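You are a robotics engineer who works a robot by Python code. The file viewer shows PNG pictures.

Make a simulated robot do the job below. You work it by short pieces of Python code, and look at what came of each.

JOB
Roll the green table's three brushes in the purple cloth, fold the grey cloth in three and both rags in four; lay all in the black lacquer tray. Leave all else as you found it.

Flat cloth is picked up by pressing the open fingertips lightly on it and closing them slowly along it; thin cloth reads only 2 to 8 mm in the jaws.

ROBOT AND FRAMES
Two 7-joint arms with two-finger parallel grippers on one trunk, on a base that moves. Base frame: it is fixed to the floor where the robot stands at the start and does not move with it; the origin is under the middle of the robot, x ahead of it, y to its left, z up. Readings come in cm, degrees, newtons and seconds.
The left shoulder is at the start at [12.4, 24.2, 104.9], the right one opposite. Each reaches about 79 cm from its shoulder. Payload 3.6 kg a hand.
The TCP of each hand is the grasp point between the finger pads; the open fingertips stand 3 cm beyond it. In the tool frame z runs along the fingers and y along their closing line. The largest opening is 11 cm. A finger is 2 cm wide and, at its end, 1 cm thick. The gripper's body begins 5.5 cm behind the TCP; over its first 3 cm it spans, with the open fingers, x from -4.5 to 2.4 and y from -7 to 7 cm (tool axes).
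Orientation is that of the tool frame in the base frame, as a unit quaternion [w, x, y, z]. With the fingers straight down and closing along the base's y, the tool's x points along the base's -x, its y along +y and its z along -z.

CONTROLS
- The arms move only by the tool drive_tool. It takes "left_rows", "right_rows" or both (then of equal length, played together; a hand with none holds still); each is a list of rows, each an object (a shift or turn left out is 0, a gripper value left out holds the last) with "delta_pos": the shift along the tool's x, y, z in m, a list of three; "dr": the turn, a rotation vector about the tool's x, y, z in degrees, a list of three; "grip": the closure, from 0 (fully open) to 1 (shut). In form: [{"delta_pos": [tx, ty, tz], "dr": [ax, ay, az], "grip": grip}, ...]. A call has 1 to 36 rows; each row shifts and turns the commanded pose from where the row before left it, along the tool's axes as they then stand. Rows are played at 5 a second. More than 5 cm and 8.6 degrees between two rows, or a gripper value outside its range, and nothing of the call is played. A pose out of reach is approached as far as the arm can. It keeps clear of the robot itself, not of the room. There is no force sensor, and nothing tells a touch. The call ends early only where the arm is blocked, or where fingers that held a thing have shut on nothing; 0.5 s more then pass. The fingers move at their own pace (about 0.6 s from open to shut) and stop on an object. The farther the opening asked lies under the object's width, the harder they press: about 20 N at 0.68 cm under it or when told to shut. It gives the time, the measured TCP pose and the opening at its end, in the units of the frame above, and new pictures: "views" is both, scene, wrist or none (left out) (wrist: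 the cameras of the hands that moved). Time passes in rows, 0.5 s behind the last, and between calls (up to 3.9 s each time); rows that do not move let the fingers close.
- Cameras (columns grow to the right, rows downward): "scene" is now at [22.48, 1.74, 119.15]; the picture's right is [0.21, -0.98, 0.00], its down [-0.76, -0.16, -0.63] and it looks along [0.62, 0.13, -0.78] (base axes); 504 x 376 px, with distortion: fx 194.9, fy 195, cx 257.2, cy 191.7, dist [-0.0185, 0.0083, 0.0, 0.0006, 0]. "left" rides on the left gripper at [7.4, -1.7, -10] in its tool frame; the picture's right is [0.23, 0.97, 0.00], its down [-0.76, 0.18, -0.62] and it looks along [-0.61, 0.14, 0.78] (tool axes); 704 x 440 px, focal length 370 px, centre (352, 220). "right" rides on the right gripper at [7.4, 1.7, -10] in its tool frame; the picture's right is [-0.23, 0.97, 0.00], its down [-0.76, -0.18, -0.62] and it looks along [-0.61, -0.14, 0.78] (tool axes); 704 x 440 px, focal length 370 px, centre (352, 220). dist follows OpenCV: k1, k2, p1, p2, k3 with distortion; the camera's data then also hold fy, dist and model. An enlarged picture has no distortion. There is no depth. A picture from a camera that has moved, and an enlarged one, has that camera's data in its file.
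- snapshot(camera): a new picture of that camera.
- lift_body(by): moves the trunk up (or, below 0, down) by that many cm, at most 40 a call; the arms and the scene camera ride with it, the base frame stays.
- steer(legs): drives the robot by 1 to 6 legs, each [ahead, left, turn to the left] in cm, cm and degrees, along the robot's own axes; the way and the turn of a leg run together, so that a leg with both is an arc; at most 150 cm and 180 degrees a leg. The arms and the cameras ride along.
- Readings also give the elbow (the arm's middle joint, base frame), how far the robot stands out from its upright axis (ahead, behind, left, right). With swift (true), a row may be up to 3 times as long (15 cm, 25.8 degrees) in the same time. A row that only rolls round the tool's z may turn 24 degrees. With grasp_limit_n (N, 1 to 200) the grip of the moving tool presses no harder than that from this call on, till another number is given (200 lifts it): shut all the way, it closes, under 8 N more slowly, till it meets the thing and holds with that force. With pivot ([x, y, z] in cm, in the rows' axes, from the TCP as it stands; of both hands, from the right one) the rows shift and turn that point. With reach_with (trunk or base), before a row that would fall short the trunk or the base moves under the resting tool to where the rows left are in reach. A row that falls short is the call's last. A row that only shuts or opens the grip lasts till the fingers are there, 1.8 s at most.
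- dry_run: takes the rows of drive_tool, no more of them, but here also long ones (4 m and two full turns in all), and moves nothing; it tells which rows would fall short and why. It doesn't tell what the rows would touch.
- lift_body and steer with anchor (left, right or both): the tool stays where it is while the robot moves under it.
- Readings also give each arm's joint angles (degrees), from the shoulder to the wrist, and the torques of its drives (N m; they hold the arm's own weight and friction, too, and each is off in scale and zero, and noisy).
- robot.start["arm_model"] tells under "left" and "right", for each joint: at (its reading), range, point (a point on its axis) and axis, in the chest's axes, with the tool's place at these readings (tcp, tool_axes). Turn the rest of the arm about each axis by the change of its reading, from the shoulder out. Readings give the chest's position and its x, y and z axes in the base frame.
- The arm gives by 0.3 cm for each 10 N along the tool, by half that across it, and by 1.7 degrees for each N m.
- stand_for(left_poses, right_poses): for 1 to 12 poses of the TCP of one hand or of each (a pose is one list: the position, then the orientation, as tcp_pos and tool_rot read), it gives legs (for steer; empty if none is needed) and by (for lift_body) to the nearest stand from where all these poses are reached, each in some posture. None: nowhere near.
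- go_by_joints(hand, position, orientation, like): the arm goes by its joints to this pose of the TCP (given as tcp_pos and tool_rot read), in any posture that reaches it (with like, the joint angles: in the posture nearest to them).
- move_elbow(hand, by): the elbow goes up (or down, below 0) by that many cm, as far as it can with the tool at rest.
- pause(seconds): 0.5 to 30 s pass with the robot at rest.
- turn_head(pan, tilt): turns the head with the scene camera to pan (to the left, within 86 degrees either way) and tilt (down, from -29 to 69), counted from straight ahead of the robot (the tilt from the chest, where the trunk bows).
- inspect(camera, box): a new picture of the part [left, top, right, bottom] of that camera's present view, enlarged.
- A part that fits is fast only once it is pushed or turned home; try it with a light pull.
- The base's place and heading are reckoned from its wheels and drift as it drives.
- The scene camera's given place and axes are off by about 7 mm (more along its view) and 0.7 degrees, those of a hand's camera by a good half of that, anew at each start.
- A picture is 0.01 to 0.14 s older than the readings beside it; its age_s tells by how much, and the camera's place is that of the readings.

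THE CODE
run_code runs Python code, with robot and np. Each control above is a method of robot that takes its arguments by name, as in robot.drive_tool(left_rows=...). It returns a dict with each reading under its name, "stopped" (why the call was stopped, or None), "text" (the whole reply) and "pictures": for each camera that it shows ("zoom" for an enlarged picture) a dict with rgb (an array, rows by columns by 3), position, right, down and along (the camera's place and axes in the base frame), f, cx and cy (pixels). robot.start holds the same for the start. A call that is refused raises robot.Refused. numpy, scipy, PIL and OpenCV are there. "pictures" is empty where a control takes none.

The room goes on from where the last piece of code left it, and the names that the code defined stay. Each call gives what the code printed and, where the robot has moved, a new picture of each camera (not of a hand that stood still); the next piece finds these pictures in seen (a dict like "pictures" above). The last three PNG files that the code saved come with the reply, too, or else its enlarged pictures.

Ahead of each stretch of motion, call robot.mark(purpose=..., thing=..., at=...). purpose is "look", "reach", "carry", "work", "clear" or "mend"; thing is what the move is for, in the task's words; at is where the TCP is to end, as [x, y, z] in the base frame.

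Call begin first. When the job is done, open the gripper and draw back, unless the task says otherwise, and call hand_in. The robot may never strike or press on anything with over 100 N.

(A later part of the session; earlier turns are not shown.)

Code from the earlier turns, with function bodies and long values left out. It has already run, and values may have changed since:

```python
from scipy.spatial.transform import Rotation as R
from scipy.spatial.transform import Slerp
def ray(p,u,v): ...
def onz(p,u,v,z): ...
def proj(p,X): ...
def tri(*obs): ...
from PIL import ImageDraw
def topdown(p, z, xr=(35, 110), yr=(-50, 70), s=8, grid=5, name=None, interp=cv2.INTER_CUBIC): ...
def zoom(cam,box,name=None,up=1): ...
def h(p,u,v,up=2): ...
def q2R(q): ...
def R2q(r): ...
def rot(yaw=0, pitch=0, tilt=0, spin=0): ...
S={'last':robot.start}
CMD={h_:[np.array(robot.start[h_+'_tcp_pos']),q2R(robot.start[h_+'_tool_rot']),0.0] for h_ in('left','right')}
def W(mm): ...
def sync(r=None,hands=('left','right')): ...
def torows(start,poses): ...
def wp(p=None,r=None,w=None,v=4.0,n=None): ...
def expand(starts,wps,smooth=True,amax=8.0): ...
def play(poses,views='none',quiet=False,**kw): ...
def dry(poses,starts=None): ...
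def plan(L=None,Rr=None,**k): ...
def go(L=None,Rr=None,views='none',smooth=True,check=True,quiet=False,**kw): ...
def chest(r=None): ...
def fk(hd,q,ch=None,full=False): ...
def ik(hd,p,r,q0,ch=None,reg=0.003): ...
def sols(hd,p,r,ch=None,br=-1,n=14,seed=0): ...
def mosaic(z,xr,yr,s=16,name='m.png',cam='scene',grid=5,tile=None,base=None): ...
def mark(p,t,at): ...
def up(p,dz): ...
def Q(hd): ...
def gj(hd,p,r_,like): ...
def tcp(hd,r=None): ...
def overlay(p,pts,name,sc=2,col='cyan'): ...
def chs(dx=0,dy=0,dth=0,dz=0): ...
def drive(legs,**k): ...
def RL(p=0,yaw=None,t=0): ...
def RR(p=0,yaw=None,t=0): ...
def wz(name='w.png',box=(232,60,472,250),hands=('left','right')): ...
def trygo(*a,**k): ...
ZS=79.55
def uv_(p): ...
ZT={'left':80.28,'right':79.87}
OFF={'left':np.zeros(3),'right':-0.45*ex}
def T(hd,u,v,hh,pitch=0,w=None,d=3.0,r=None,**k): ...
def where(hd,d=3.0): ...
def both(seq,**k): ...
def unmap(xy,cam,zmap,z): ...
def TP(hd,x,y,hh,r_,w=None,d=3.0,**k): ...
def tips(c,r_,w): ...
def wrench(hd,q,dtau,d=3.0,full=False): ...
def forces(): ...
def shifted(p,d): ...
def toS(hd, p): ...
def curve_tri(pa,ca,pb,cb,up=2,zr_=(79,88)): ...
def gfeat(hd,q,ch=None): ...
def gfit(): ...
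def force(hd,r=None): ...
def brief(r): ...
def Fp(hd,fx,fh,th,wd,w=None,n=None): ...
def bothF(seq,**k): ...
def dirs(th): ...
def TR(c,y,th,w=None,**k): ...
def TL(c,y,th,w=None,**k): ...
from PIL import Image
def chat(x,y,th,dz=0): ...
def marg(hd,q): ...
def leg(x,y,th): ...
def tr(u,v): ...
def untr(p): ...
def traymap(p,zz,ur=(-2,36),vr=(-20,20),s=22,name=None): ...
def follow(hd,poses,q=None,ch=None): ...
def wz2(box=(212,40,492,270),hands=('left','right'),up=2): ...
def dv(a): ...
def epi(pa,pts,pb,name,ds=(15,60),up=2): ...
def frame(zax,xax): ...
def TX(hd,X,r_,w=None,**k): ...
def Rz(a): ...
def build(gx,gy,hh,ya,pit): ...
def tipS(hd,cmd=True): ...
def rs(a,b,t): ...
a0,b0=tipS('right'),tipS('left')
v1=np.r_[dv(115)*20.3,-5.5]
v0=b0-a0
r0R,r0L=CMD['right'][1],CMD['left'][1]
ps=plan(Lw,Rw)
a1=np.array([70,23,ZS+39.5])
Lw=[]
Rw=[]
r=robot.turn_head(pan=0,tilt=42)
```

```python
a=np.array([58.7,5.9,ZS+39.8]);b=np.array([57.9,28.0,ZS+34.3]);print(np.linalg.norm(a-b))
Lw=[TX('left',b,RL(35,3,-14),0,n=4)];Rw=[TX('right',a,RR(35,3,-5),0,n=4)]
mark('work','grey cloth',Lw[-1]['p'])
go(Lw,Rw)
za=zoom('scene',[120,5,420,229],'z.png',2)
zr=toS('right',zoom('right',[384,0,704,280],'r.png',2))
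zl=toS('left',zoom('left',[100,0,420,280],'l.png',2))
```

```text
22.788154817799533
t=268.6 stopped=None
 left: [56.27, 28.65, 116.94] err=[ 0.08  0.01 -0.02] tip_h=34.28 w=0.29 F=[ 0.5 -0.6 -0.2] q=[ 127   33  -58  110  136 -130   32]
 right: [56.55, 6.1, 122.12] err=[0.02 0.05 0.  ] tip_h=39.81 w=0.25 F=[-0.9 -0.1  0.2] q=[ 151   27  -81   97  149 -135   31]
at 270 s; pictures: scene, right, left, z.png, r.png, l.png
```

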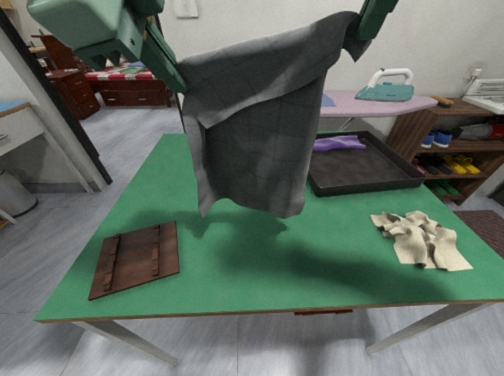

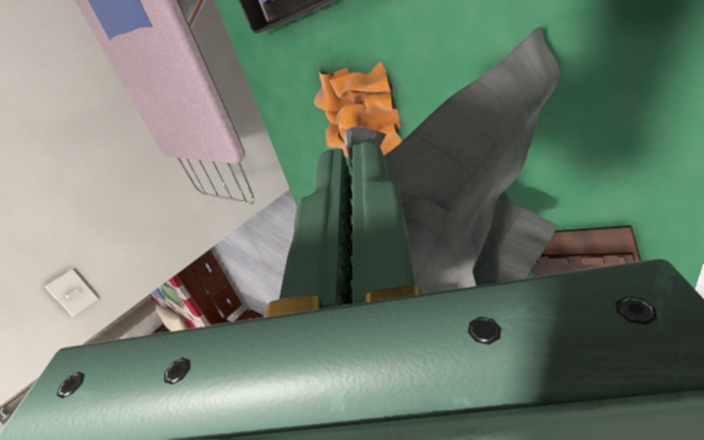

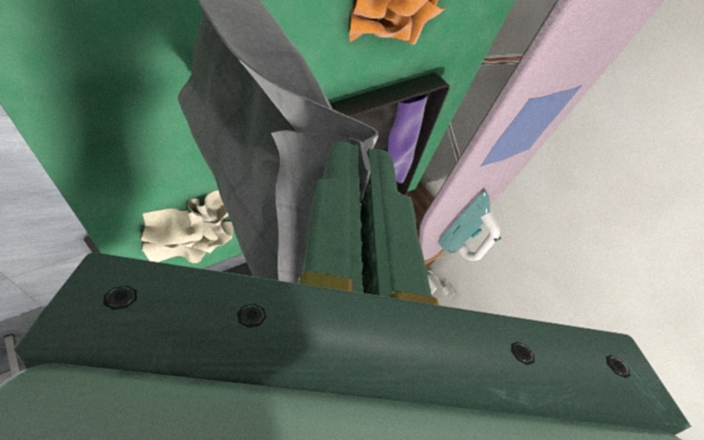

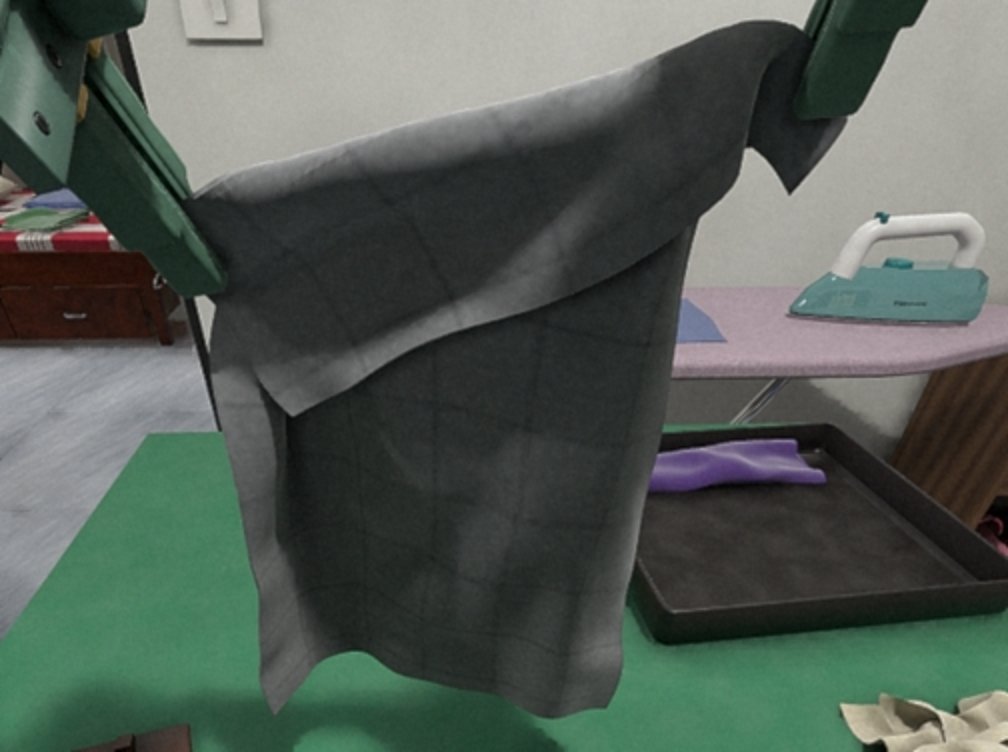

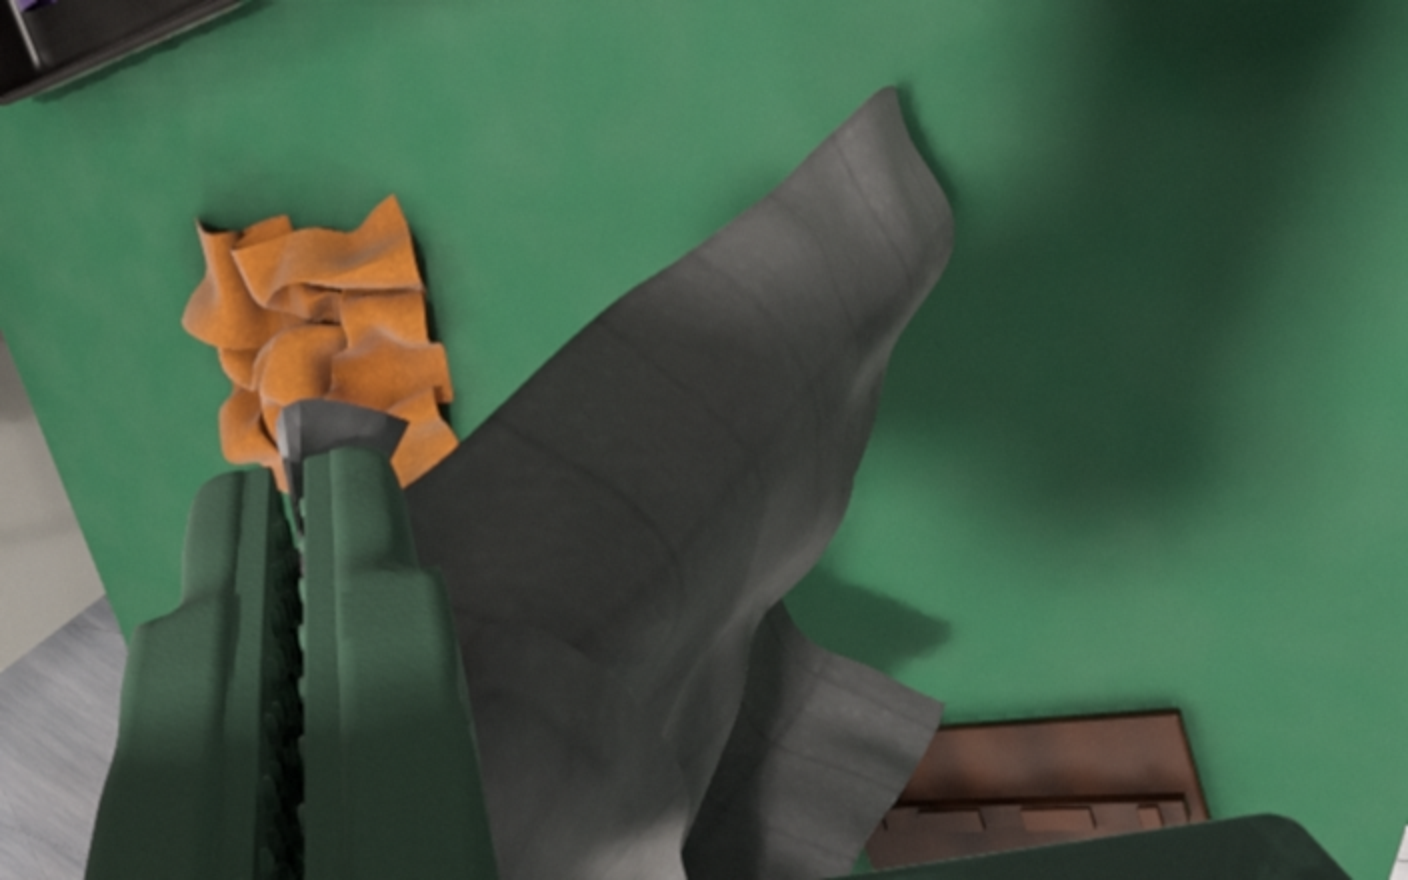

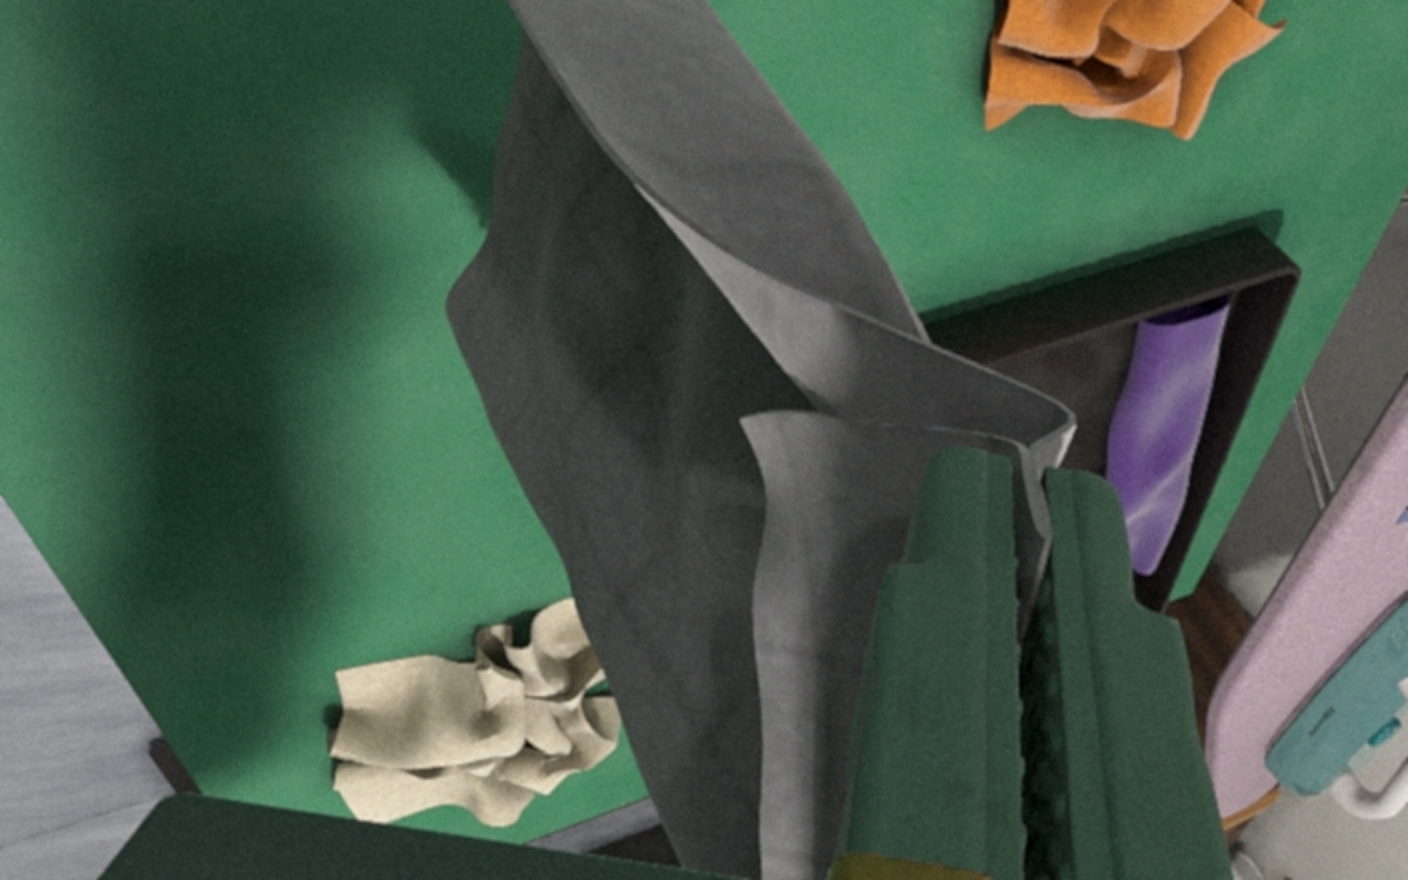

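```python
print('NL',tri(h(za,275,713),h(zr,943,705)),'FL',tri(h(za,608,708),h(zr,890,88)),'NR',tri(h(za,292,415),h(zl,740,418)))
a=np.array([57.5,5.7,ZS+38.3]);b=np.array([56.7,28.6,ZS+33.3]);print(np.linalg.norm(a-b))
Lw=[TX('left',b,RL(30,3,-27),0,n=5)];Rw=[TX('right',a,RR(30,3,-38),0,n=5)]
ps=plan(Lw,Rw);print(dry(ps)[:300],len(ps['left']))
for hd in ps:
    o=follow(hd,ps[hd]);q,e=o[-1];print('  ',hd,q.round(),round(e,2),min(marg(hd,q).min().round() for q,e in o),[a[0].round() for a in fk(hd,q,None,True)[2]][5])
```

```text
NL (array([55.56, 28.89, 90.04]), [0.12, 0.12]) FL (array([59.96,  7.94, 86.59]), [0.27, 0.27]) NR (array([ 57.32,  25.01, 108.4 ]), [0.18, 0.18])
23.453144778472673
right hand would fall short: row 5 (row 5: joint 1, 5 at its end (1 is at the shoulder); short by 0.3 cm and 3.0 degrees; another posture of the arm reaches the last pose; with reach_with the robot looks for a place from which the rows are in reach) 5
   left [ 116.   38.  -47.  113.  137. -122.   23.] 0.0 27.0 [ 46.  38. 131.]
   right [ 169.    6. -112.   88.  163. -140.   33.] 0.97 1.0 [ 47.  18. 133.]
at 270 s; pictures: scene
```

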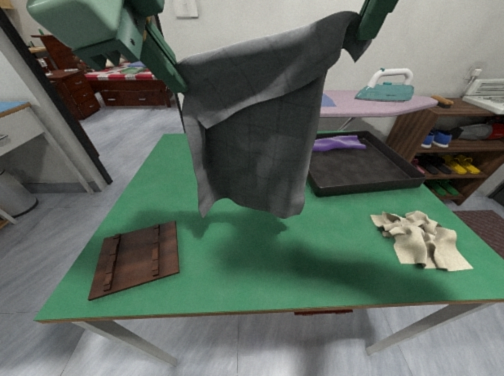

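```python
a=np.array([56.5,6.0,ZS+35.0]);b=np.array([55.5,28.3,ZS+26.8]);print(np.linalg.norm(a-b))
Lw=[TX('left',b,RL(30,3,-28),0,v=1.7)];Rw=[TX('right',a,RR(33,3,-36),0,n=5)]
mark('work','grey cloth',Lw[-1]['p'])
go(Lw,Rw)
za=zoom('scene',[120,25,420,249],'z.png',2)
zr=toS('right',robot.snapshot(camera='right')['pictures']['right']);zl=toS('left',robot.snapshot(camera='left')['pictures']['left'])
```

```text
23.780874668523026
t=271.8 stopped=None
 left: [54.11, 29.69, 109.33] err=[ 0.01  0.05 -0.04] tip_h=26.75 w=0.29 F=[ 0.6 -0.8 -0.4] q=[ 104   42  -44  124  129 -117   24]
 right: [54.66, 7.72, 116.95] err=[0.02 0.05 0.04] tip_h=35.05 w=0.25 F=[-1.7 -0.6  0.8] q=[ 165    9 -108   96  163 -142   45]
at 273 s; pictures: scene, right, left, z.png
```

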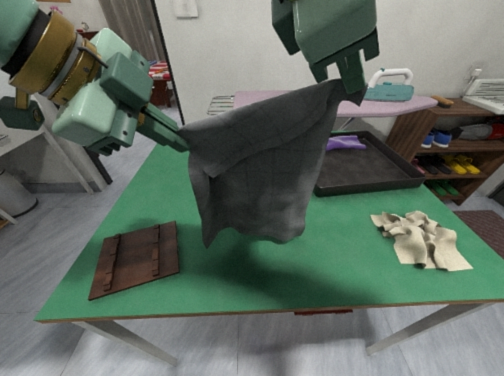

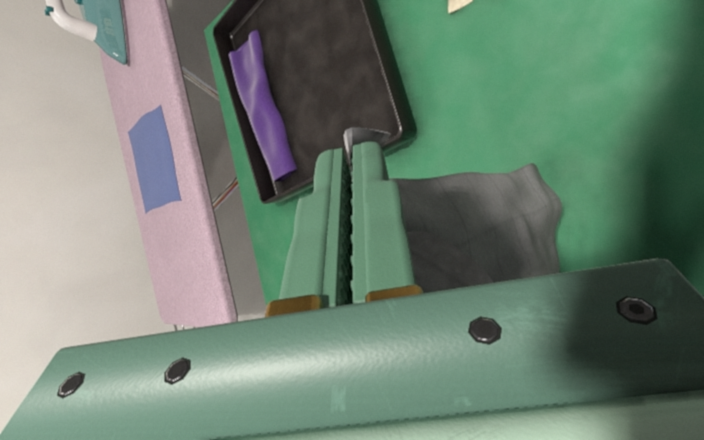

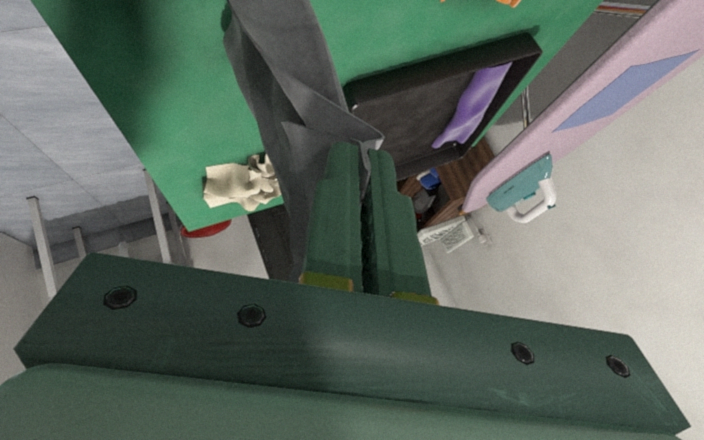

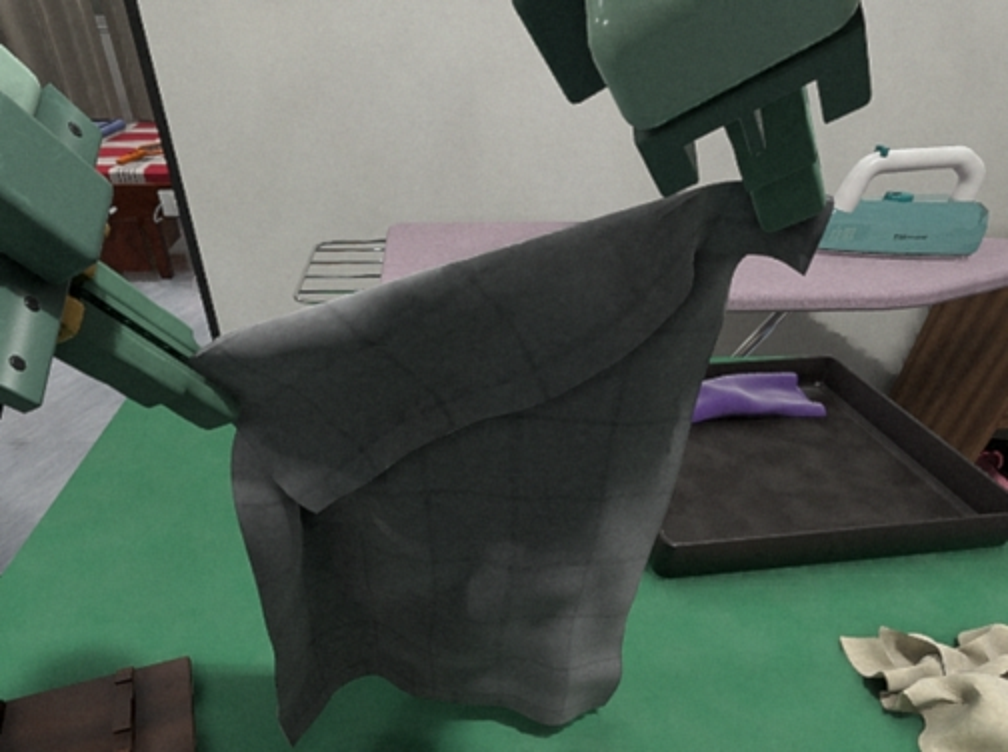

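```python
mark('carry','grey cloth',CMD['left'][0]-[6.4,0,0])
r=drive([[-6.4,0,0]])
print(tipS('left')-[0,0,ZS],tipS('right')-[0,0,ZS])
Lw=[TP('left',46.8,29.5,24.8,RL(28,3,-28),0,v=1.5),TP('left',52.5,29.7,18.5,RL(24,6,-25),0,v=2.0),TP('left',62,29.8,10,RL(17,10,-20),0,v=2.5)]
Rw=[TP('right',48,7.2,33.3,RR(36,3,-32),0,v=1.5),TP('right',53.7,7.4,27,RR(30,6,-32),0,v=2.0),TP('right',63.2,7.5,18.5,RR(22,10,-30),0,v=2.5)]
ps=plan(Lw,Rw);print(dry(ps)[:300],len(ps['left']))
for hd in ps:
    o=follow(hd,ps[hd]);q,e=o[-1];print('  ',hd,q.round(),round(e,2),min(marg(hd,q).min().round() for q,e in o),[a[0].round() for a in fk(hd,o[2][0],None,True)[2]][5])
```

```text
None [0.42, 15.61, 1.8] [10.83, 16.15, 105.35]
t=274.5 stopped=None
 left: [47.85, 29.44, 109.32] err=[0. 0. 0.] tip_h=26.74 w=0.29 F=[ 1.4 -1.4 -1.3] q=[ 104   41  -44  124  129 -117   24]
 right: [48.32, 7.51, 116.87] err=[0. 0. 0.] tip_h=34.96 w=0.25 F=[ 0.4 -0.3 -1.1] q=[ 165    9 -108   96  163 -142   45]
[49.23 28.11 26.74] [50.18  5.84 34.96]
every row is in reach 14
   left [  86.   32.  -50.   99.  107. -115.    9.] 0.0 14.0 [ 37.  39. 122.]
   right [ 127.   10.  -97.   83.  129. -136.   26.] 0.0 1.0 [ 36.  18. 128.]
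at 276 s; pictures: scene, right, left
```

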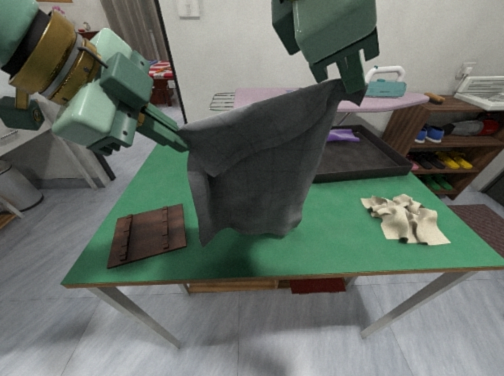

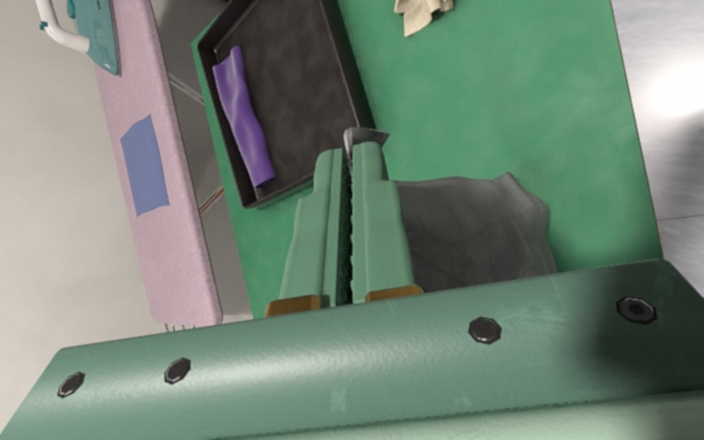

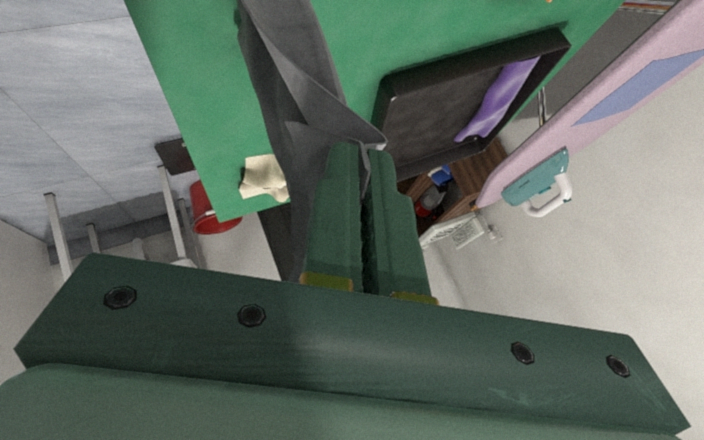

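```python
Rw[0]=TP('right',48,7.2,33.0,RR(39,3,-30),0,v=1.5)
mark('work','grey cloth',Lw[-1]['p'])
go(Lw,Rw)
za=zoom('scene',[160,90,380,254],'z.png',2)
```

```text
t=280.8 stopped=None
 left: [60.92, 30.65, 92.94] err=[-0.09 -0.02 -0.04] tip_h=9.97 w=0.29 F=[ 0.  -0.5  0.6] q=[  86   32  -50  100  107 -116    9]
 right: [61.46, 8.8, 100.83] err=[-0.07  0.02  0.05] tip_h=18.56 w=0.25 F=[ 0.3  1.1 -0.3] q=[ 127   10  -96   83  129 -138   26]
at 281 s; pictures: scene, right, left, z.png
```

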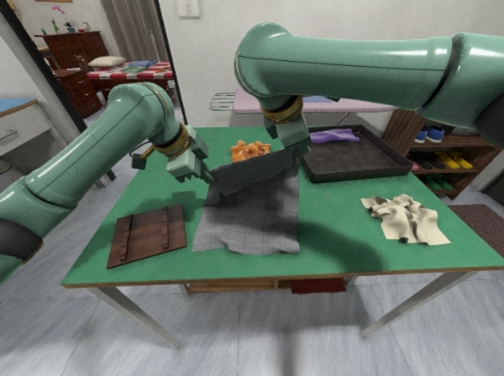

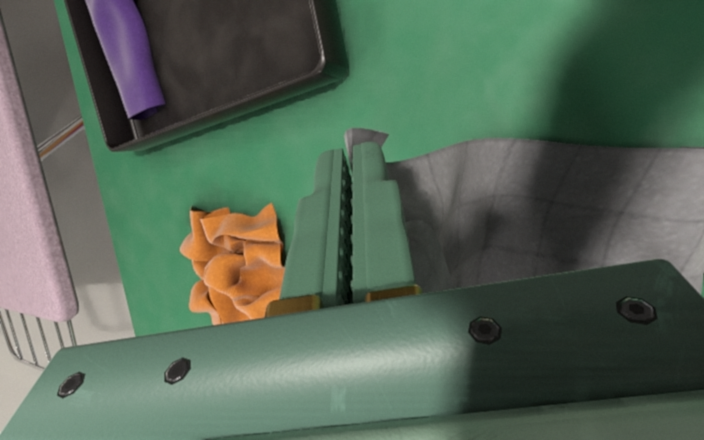

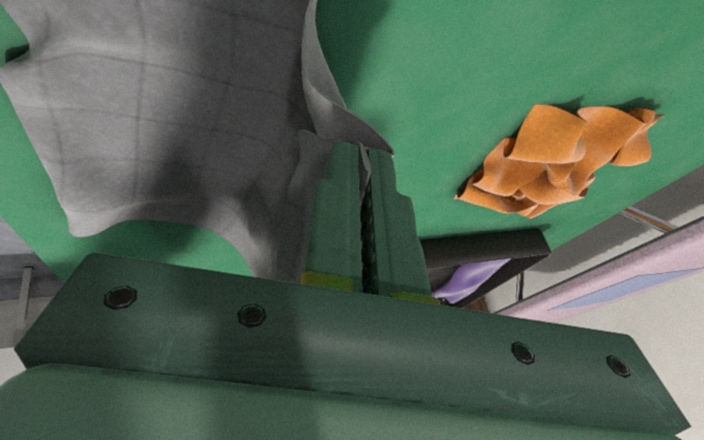

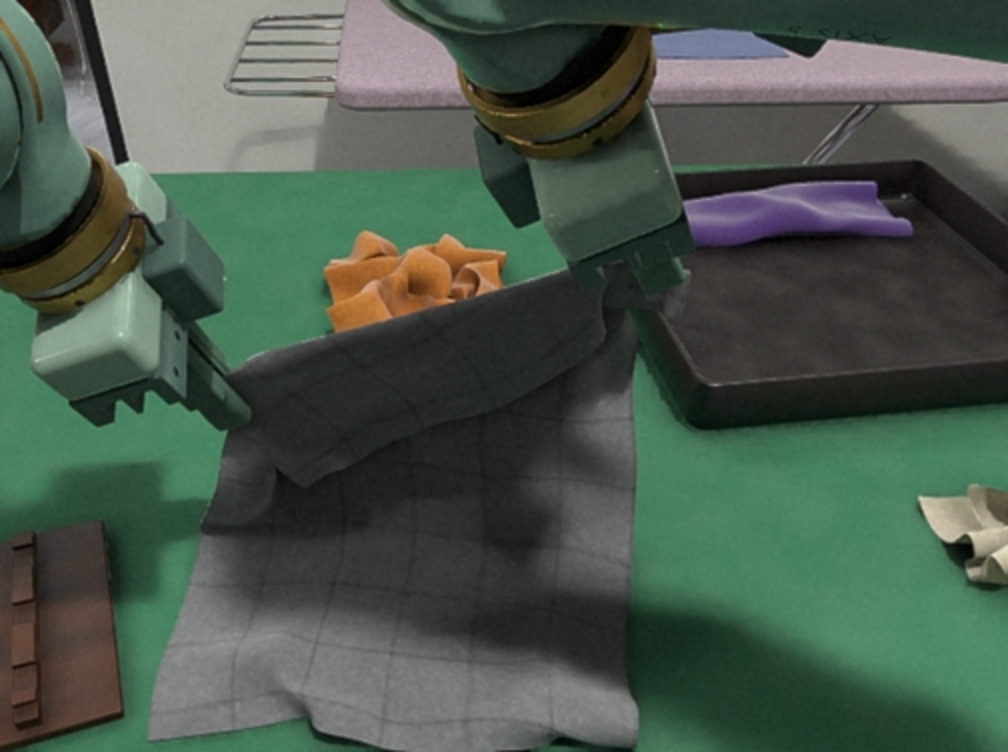

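```python
print(onz(*h(za,150,740),ZS+.1),onz(*h(za,637,745),ZS+.1))
Lw=[TP('left',69.5,29.9,3.0,RL(10,16,-14),0,v=2.2),TP('left',71.5,29.9,1.3,RL(8,20,-10),0,v=2.0)]
Rw=[TP('right',71.5,7.6,11.3,RR(22,15,-25),0,v=2.2),TP('right',78.3,7.4,2.6,RR(26,20,-15),0,v=2.0)]
for a,b in zip(Lw,Rw): print(np.linalg.norm(a['p']+a['r'].apply([0,0,3])-b['p']-b['r'].apply([0,0,3])))
mark('work','grey cloth',Lw[-1]['p'])
go(Lw,Rw)
za=zoom('scene',[160,110,360,260],'z.png',2)
```

```text
[47.59 32.46 79.65] [48.1   7.6  79.65]
23.727567289531343
23.418641941009767
t=284.0 stopped=None
 left: [70.91, 30.2, 84.46] err=[-0.03 -0.05 -0.05] tip_h=1.25 w=0.29 F=[ 0.  -0.2  0.7] q=[  90   12  -55   55   94 -112   -2]
 right: [76.38, 7.64, 85.2] err=[-0.01 -0.03  0.13] tip_h=2.73 w=0.23 F=[-1.8 -0.5  1. ] q=[ 99   8 -79  52  79 -91 -33]
at 284 s; pictures: scene, right, left, z.png
```

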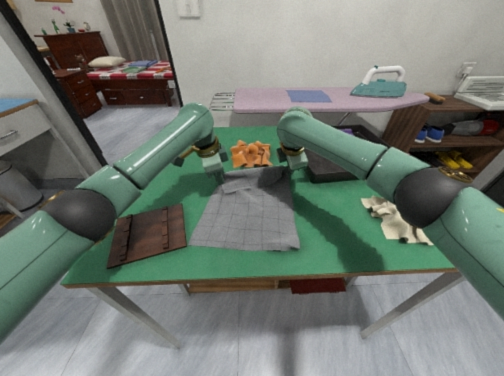

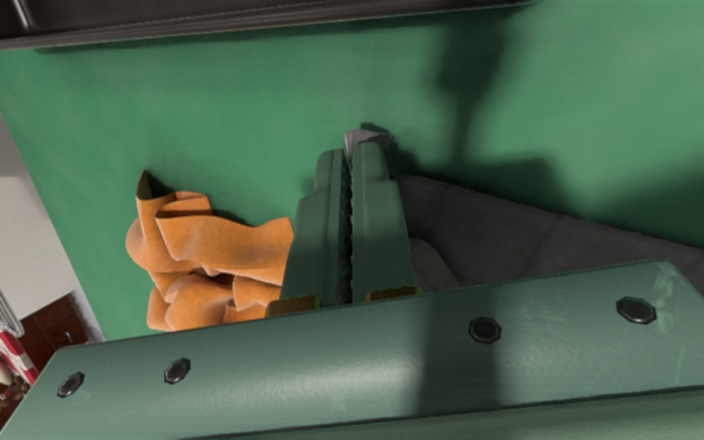

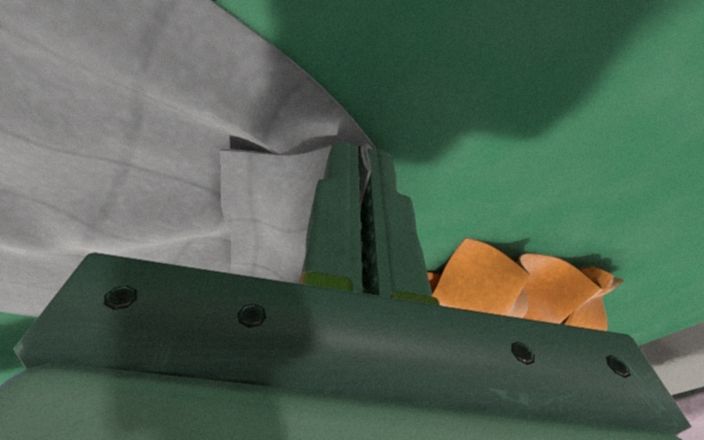

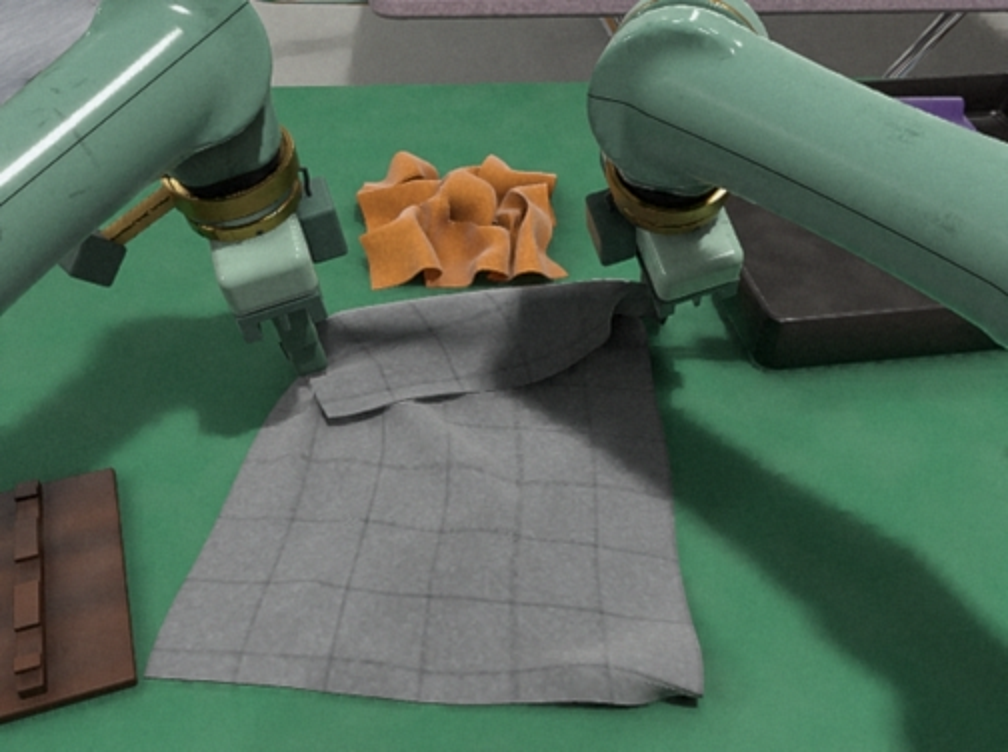

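```python
Lw=[TP('left',71.9,30.0,1.5,RL(8,20,-10),2.5,n=3),TP('left',71.5,30.5,6.5,RL(10,15,-8),3.0,v=2.0)]
Rw=[TP('right',78.6,7.4,2.7,RR(26,20,-15),2.5,n=3),TP('right',76.5,6.5,7.5,RR(26,15,-5),3.0,v=2.0)]
mark('clear','grey cloth',Lw[-1]['p'])
trygo(Lw,Rw)
m=mosaic(ZS+0.1,(42,86),(-2,40),s=21,name='m.png',tile=110)
```

```text
t=285.8 stopped=None
 left: [70.82, 30.71, 89.69] err=[-0.07 -0.06 -0.02] tip_h=6.49 w=2.89 F=[-0.4  0.3  0.6] q=[  95   12  -54   56   99 -119   -2]
 right: [74.69, 6.4, 90.09] err=[-0.03  0.01  0.03] tip_h=7.54 w=2.83 F=[ 0.3 -0.  -0.4] q=[101  16 -73  62  89 -97 -29]
at 286 s; pictures: scene, right, left, m.png
```

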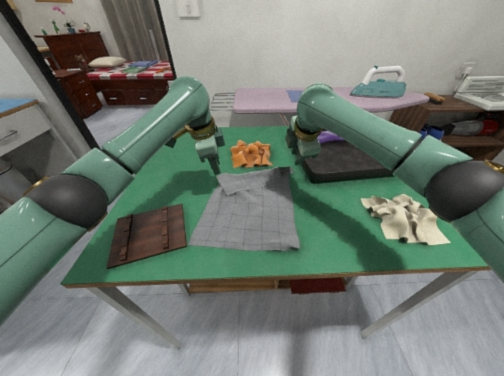

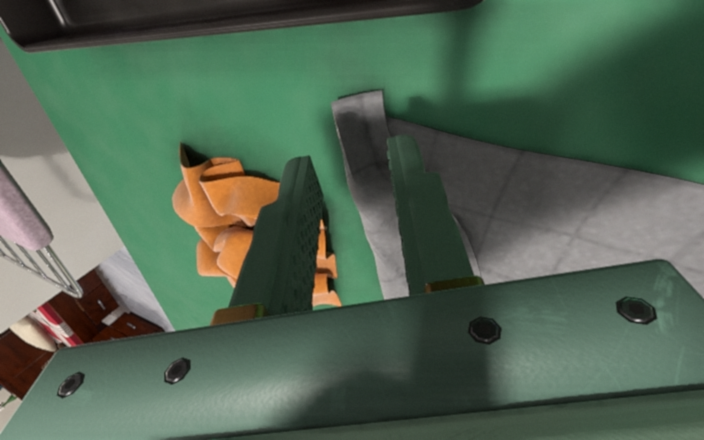

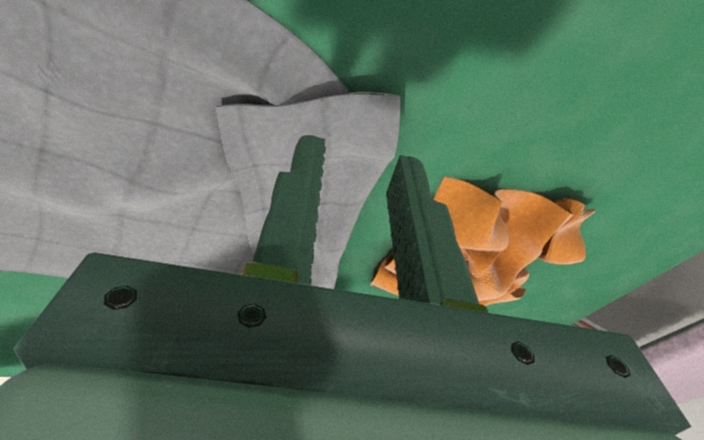

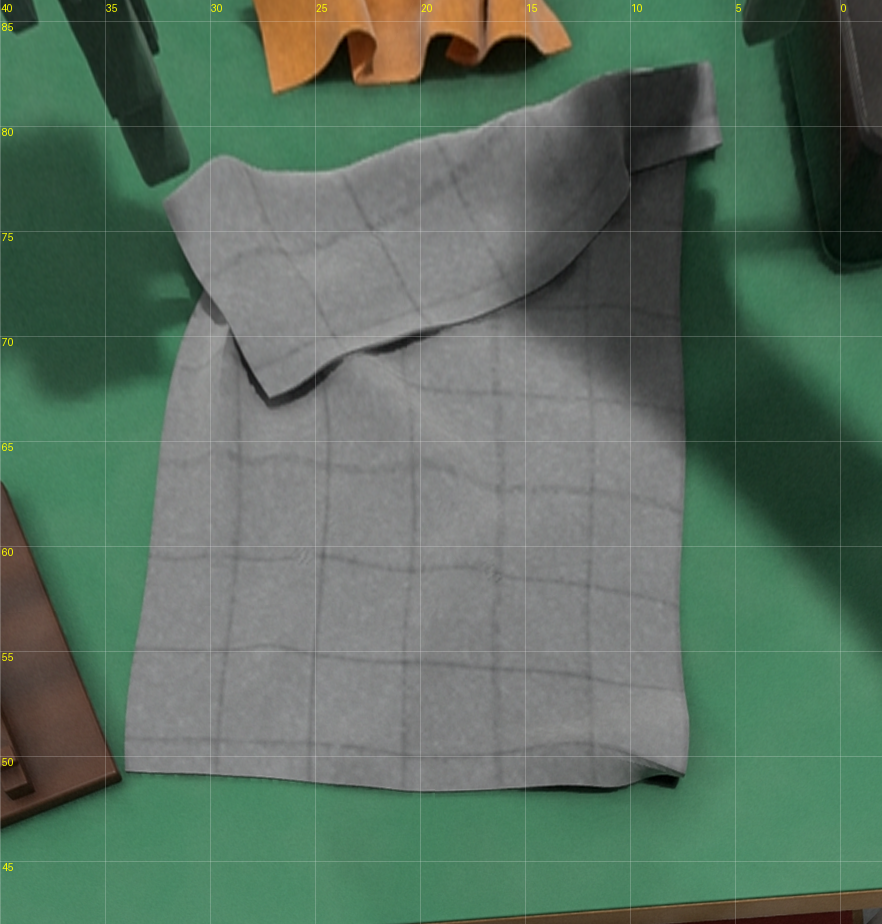

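```python
sync()
Lw=[TP('left',66,30.7,5.5,RL(4,3,-3),5.5,v=3),TP('left',61.8,30.7,2.2,RL(0,-4),5.5,v=2)]
Rw=[TP('right',66,8.8,6,RR(10,3,0),5.5,v=3),TP('right',59.9,9.5,2.2,RR(0,-4),5.5,v=2)]
mark('reach','grey cloth',Lw[-1]['p'])
go(Lw,Rw)
def wmap(hd,zz,xr,yr,s=50,box=None,name=None):
    p=toS(hd,zoom(hd,box) if box else robot.snapshot(camera=hd)['pictures'][hd])
    im=topdown(p,zz,xr,yr,s);I=Image.fromarray(im);d=ImageDraw.Draw(I,'RGBA')
    for x in range(int(np.ceil(xr[0])),int(xr[1])+1):
        r_=(xr[1]-x)*s;d.line([(0,r_),(I.width,r_)],fill=(255,255,255,70 if x%5==0 else 22));d.text((2,r_),str(x),fill=(255,255,0))
    for y in range(int(np.ceil(yr[0])),int(yr[1])+1):
        c=(yr[1]-y)*s;d.line([(c,0),(c,I.height)],fill=(255,255,255,70 if y%5==0 else 22));d.text((c+1,2),str(y),fill=(255,255,0))
    if name: I.save(name)
    return np.array(I)
Image.fromarray(np.hstack([wmap('left',ZS+.1,(46,70),(22,37),36),wmap('right',ZS+.1,(46,70),(3,18),36)])).save('m.png')
```

```text
t=288.4 stopped=None
 left: [61.84, 30.74, 85.65] err=[0.04 0.04 0.17] tip_h=2.37 w=5.49 F=[-0.4  0.5  0.1] q=[  90   20  -62   76  119 -135    4]
 right: [59.49, 9.54, 85.2] err=[0.04 0.06 0.13] tip_h=2.33 w=5.54 F=[-0.9 -0.8  0.5] q=[ 102   20  -83   81  123 -116   15]
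at 288 s; pictures: scene, right, left, m.png
```

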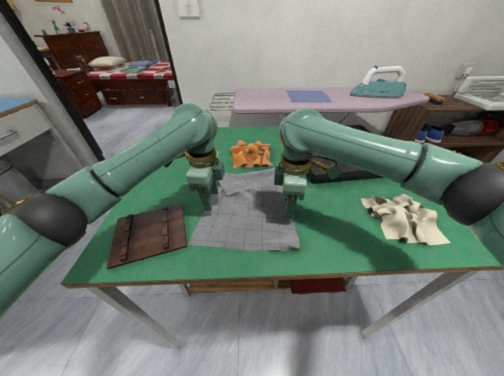

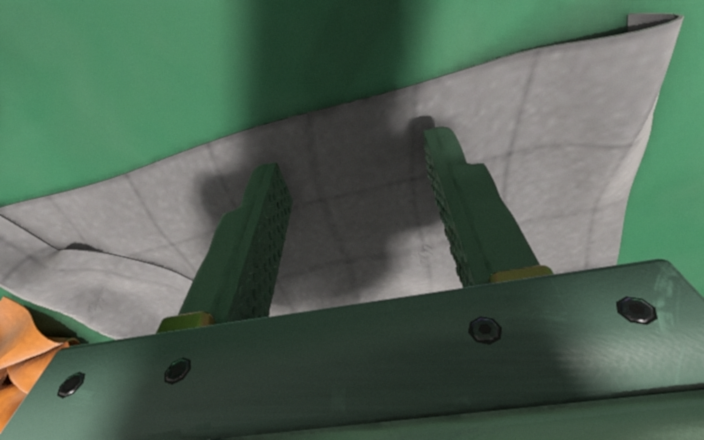

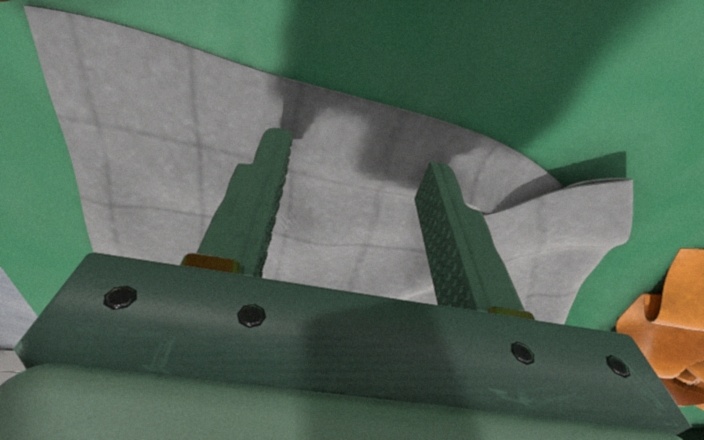

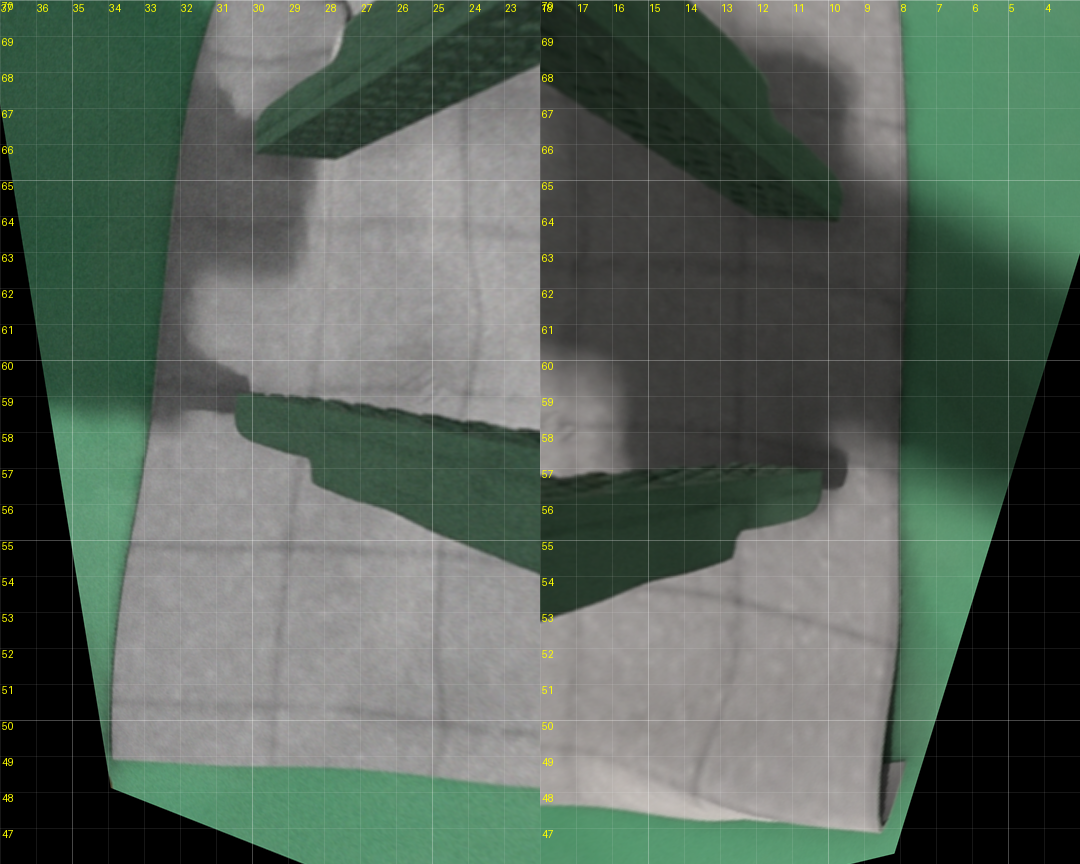

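```python
pl=(61.4,30.7);pr=(59.7,9.7)
Lw=[TP('left',*pl,0.5,RL(0,-4),5.5,v=1.0),TP('left',*pl,-0.25,RL(0,-4),5.5,v=0.5)]
Rw=[TP('right',*pr,0.5,RR(0,-4),5.5,v=1.0),TP('right',*pr,-0.25,RR(0,-4),5.5,v=0.5)]
mark('reach','grey cloth',Lw[-1]['p'])
go(Lw,Rw)
for hd in ('left','right'): print(hd,(CMD[hd][1].inv()*tcp(hd)[1]).as_rotvec(degrees=True), tcp(hd)[1].apply([0,1,0]))
```

```text
t=289.9 stopped=None
 left: [61.43, 30.72, 83.37] err=[0.03 0.02 0.34] tip_h=0.09 w=5.49 F=[ 3.  -0.3  4.7] q=[  86   20  -60   78  115 -134    3]
 right: [59.23, 9.69, 82.99] err=[-0.02  0.01  0.37] tip_h=0.12 w=5.45 F=[-0.1 -1.1  5.5] q=[  99   20  -84   82  120 -113   14]
left [-0.16  0.01 -0.11] [ 1.   -0.07  0.  ]
right [-0.25 -0.07 -0.11] [-1.    0.07  0.  ]
at 290 s; pictures: scene, right, left
```

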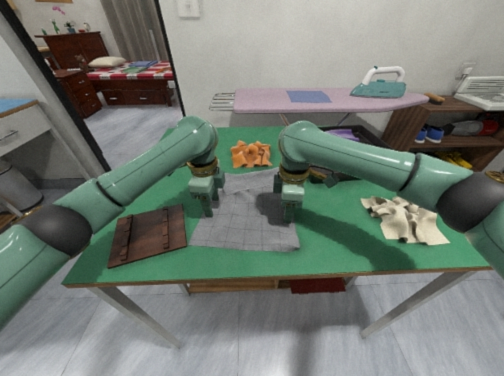

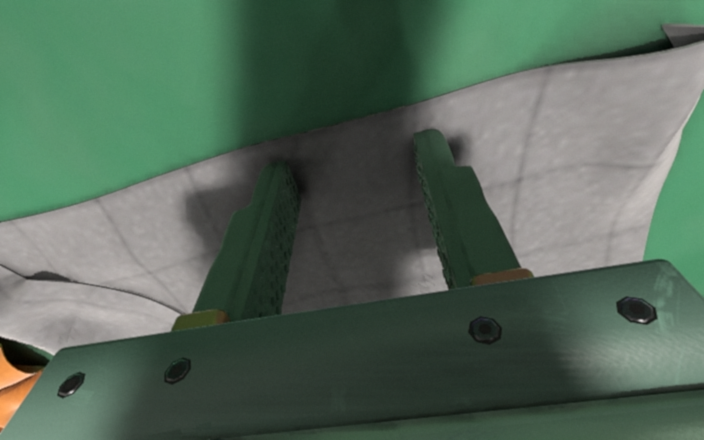

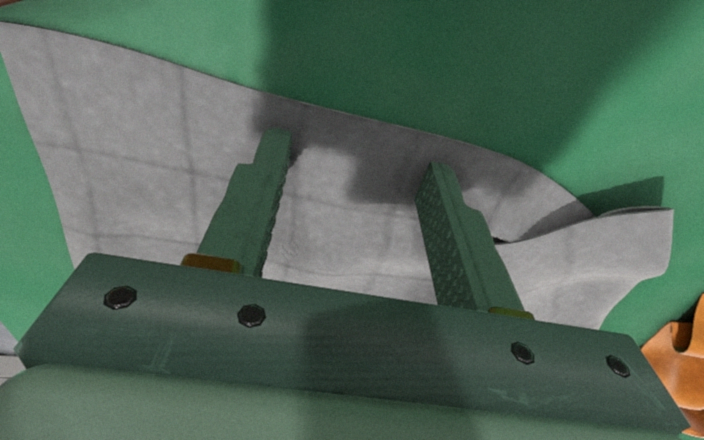

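```python
Lw=[TP('left',*pl,-0.38,RL(0,-4),5.5,n=1),TP('left',*pl,-0.28,RL(0,-4),2.8,n=6)]
Rw=[TP('right',*pr,-0.36,RR(0,-4),5.5,n=1),TP('right',*pr,-0.26,RR(0,-4),2.8,n=6)]
mark('work','grey cloth',Lw[-1]['p'])
trygo(Lw,Rw,smooth=False)
ps=wz('w.png',box=(212,50,492,260))
```

```text
t=292.9 stopped=None
 left: [61.44, 30.69, 83.37] err=[ 0.04 -0.01  0.37] tip_h=0.09 w=2.76 F=[0.3 0.6 5.7] q=[  86   20  -61   77  115 -135    3]
 right: [59.12, 9.74, 82.99] err=[-0.13  0.06  0.38] tip_h=0.12 w=2.77 F=[-1.3 -1.2  4.8] q=[  99   20  -84   82  120 -113   14]
at 293 s; pictures: scene, right, left, w.png
```

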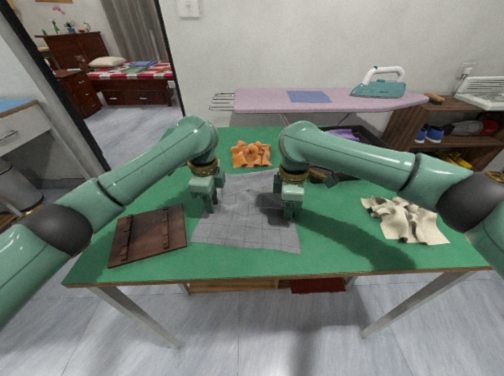

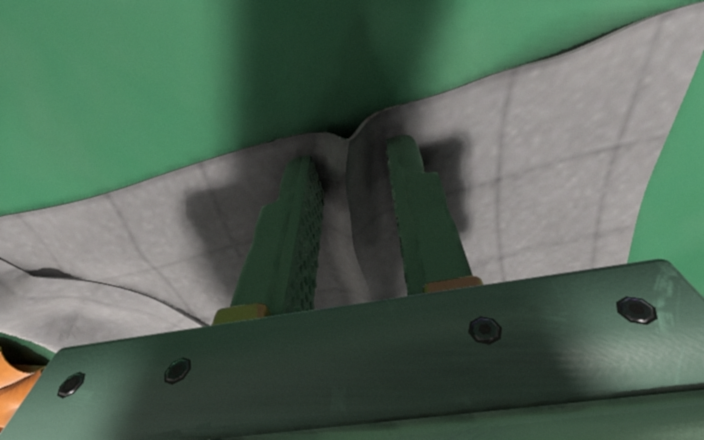

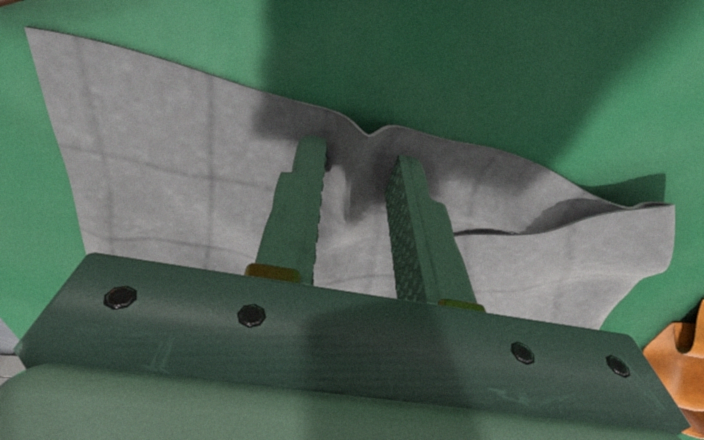

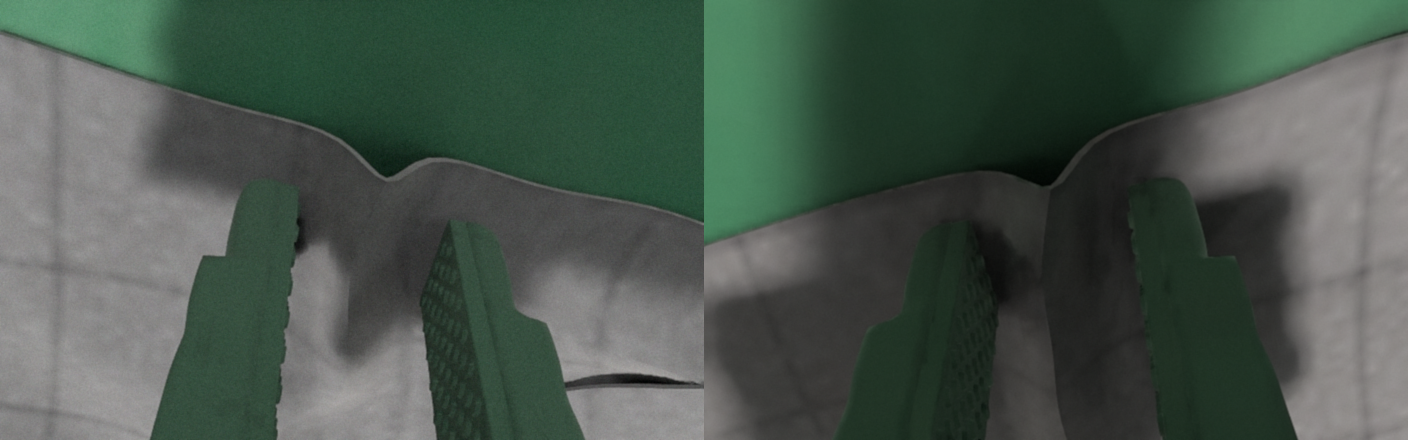

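```python
Lw=[TP('left',*pl,-0.2,RL(0,-4),1.0,n=3),TP('left',*pl,-0.05,RL(0,-4),0,n=3),TP('left',pl[0]+0.3,pl[1],3,RL(0,-4),0,v=1.5)]
Rw=[TP('right',*pr,-0.2,RR(0,-4),1.0,n=3),TP('right',*pr,-0.05,RR(0,-4),0,n=3),TP('right',pr[0]+0.3,pr[1],3,RR(0,-4),0,v=1.5)]
mark('work','grey cloth',Lw[-1]['p'])
trygo(Lw,Rw,smooth=False)
ps=wz('w.png',box=(212,30,492,240))
za=zoom('scene',[170,140,330,260],'z.png',2)
```

```text
t=296.0 stopped=None
 left: [61.72, 30.78, 86.42] err=[0.02 0.08 0.14] tip_h=3.14 w=0.25 F=[-1.   0.6  0.3] q=[  91   20  -62   77  121 -137    6]
 right: [59.58, 9.64, 86.03] err=[ 0.03 -0.04  0.16] tip_h=3.16 w=0.26 F=[-0.1  0.4 -0.6] q=[ 103   19  -84   81  124 -116   16]
at 296 s; pictures: scene, right, left, w.png, z.png
```

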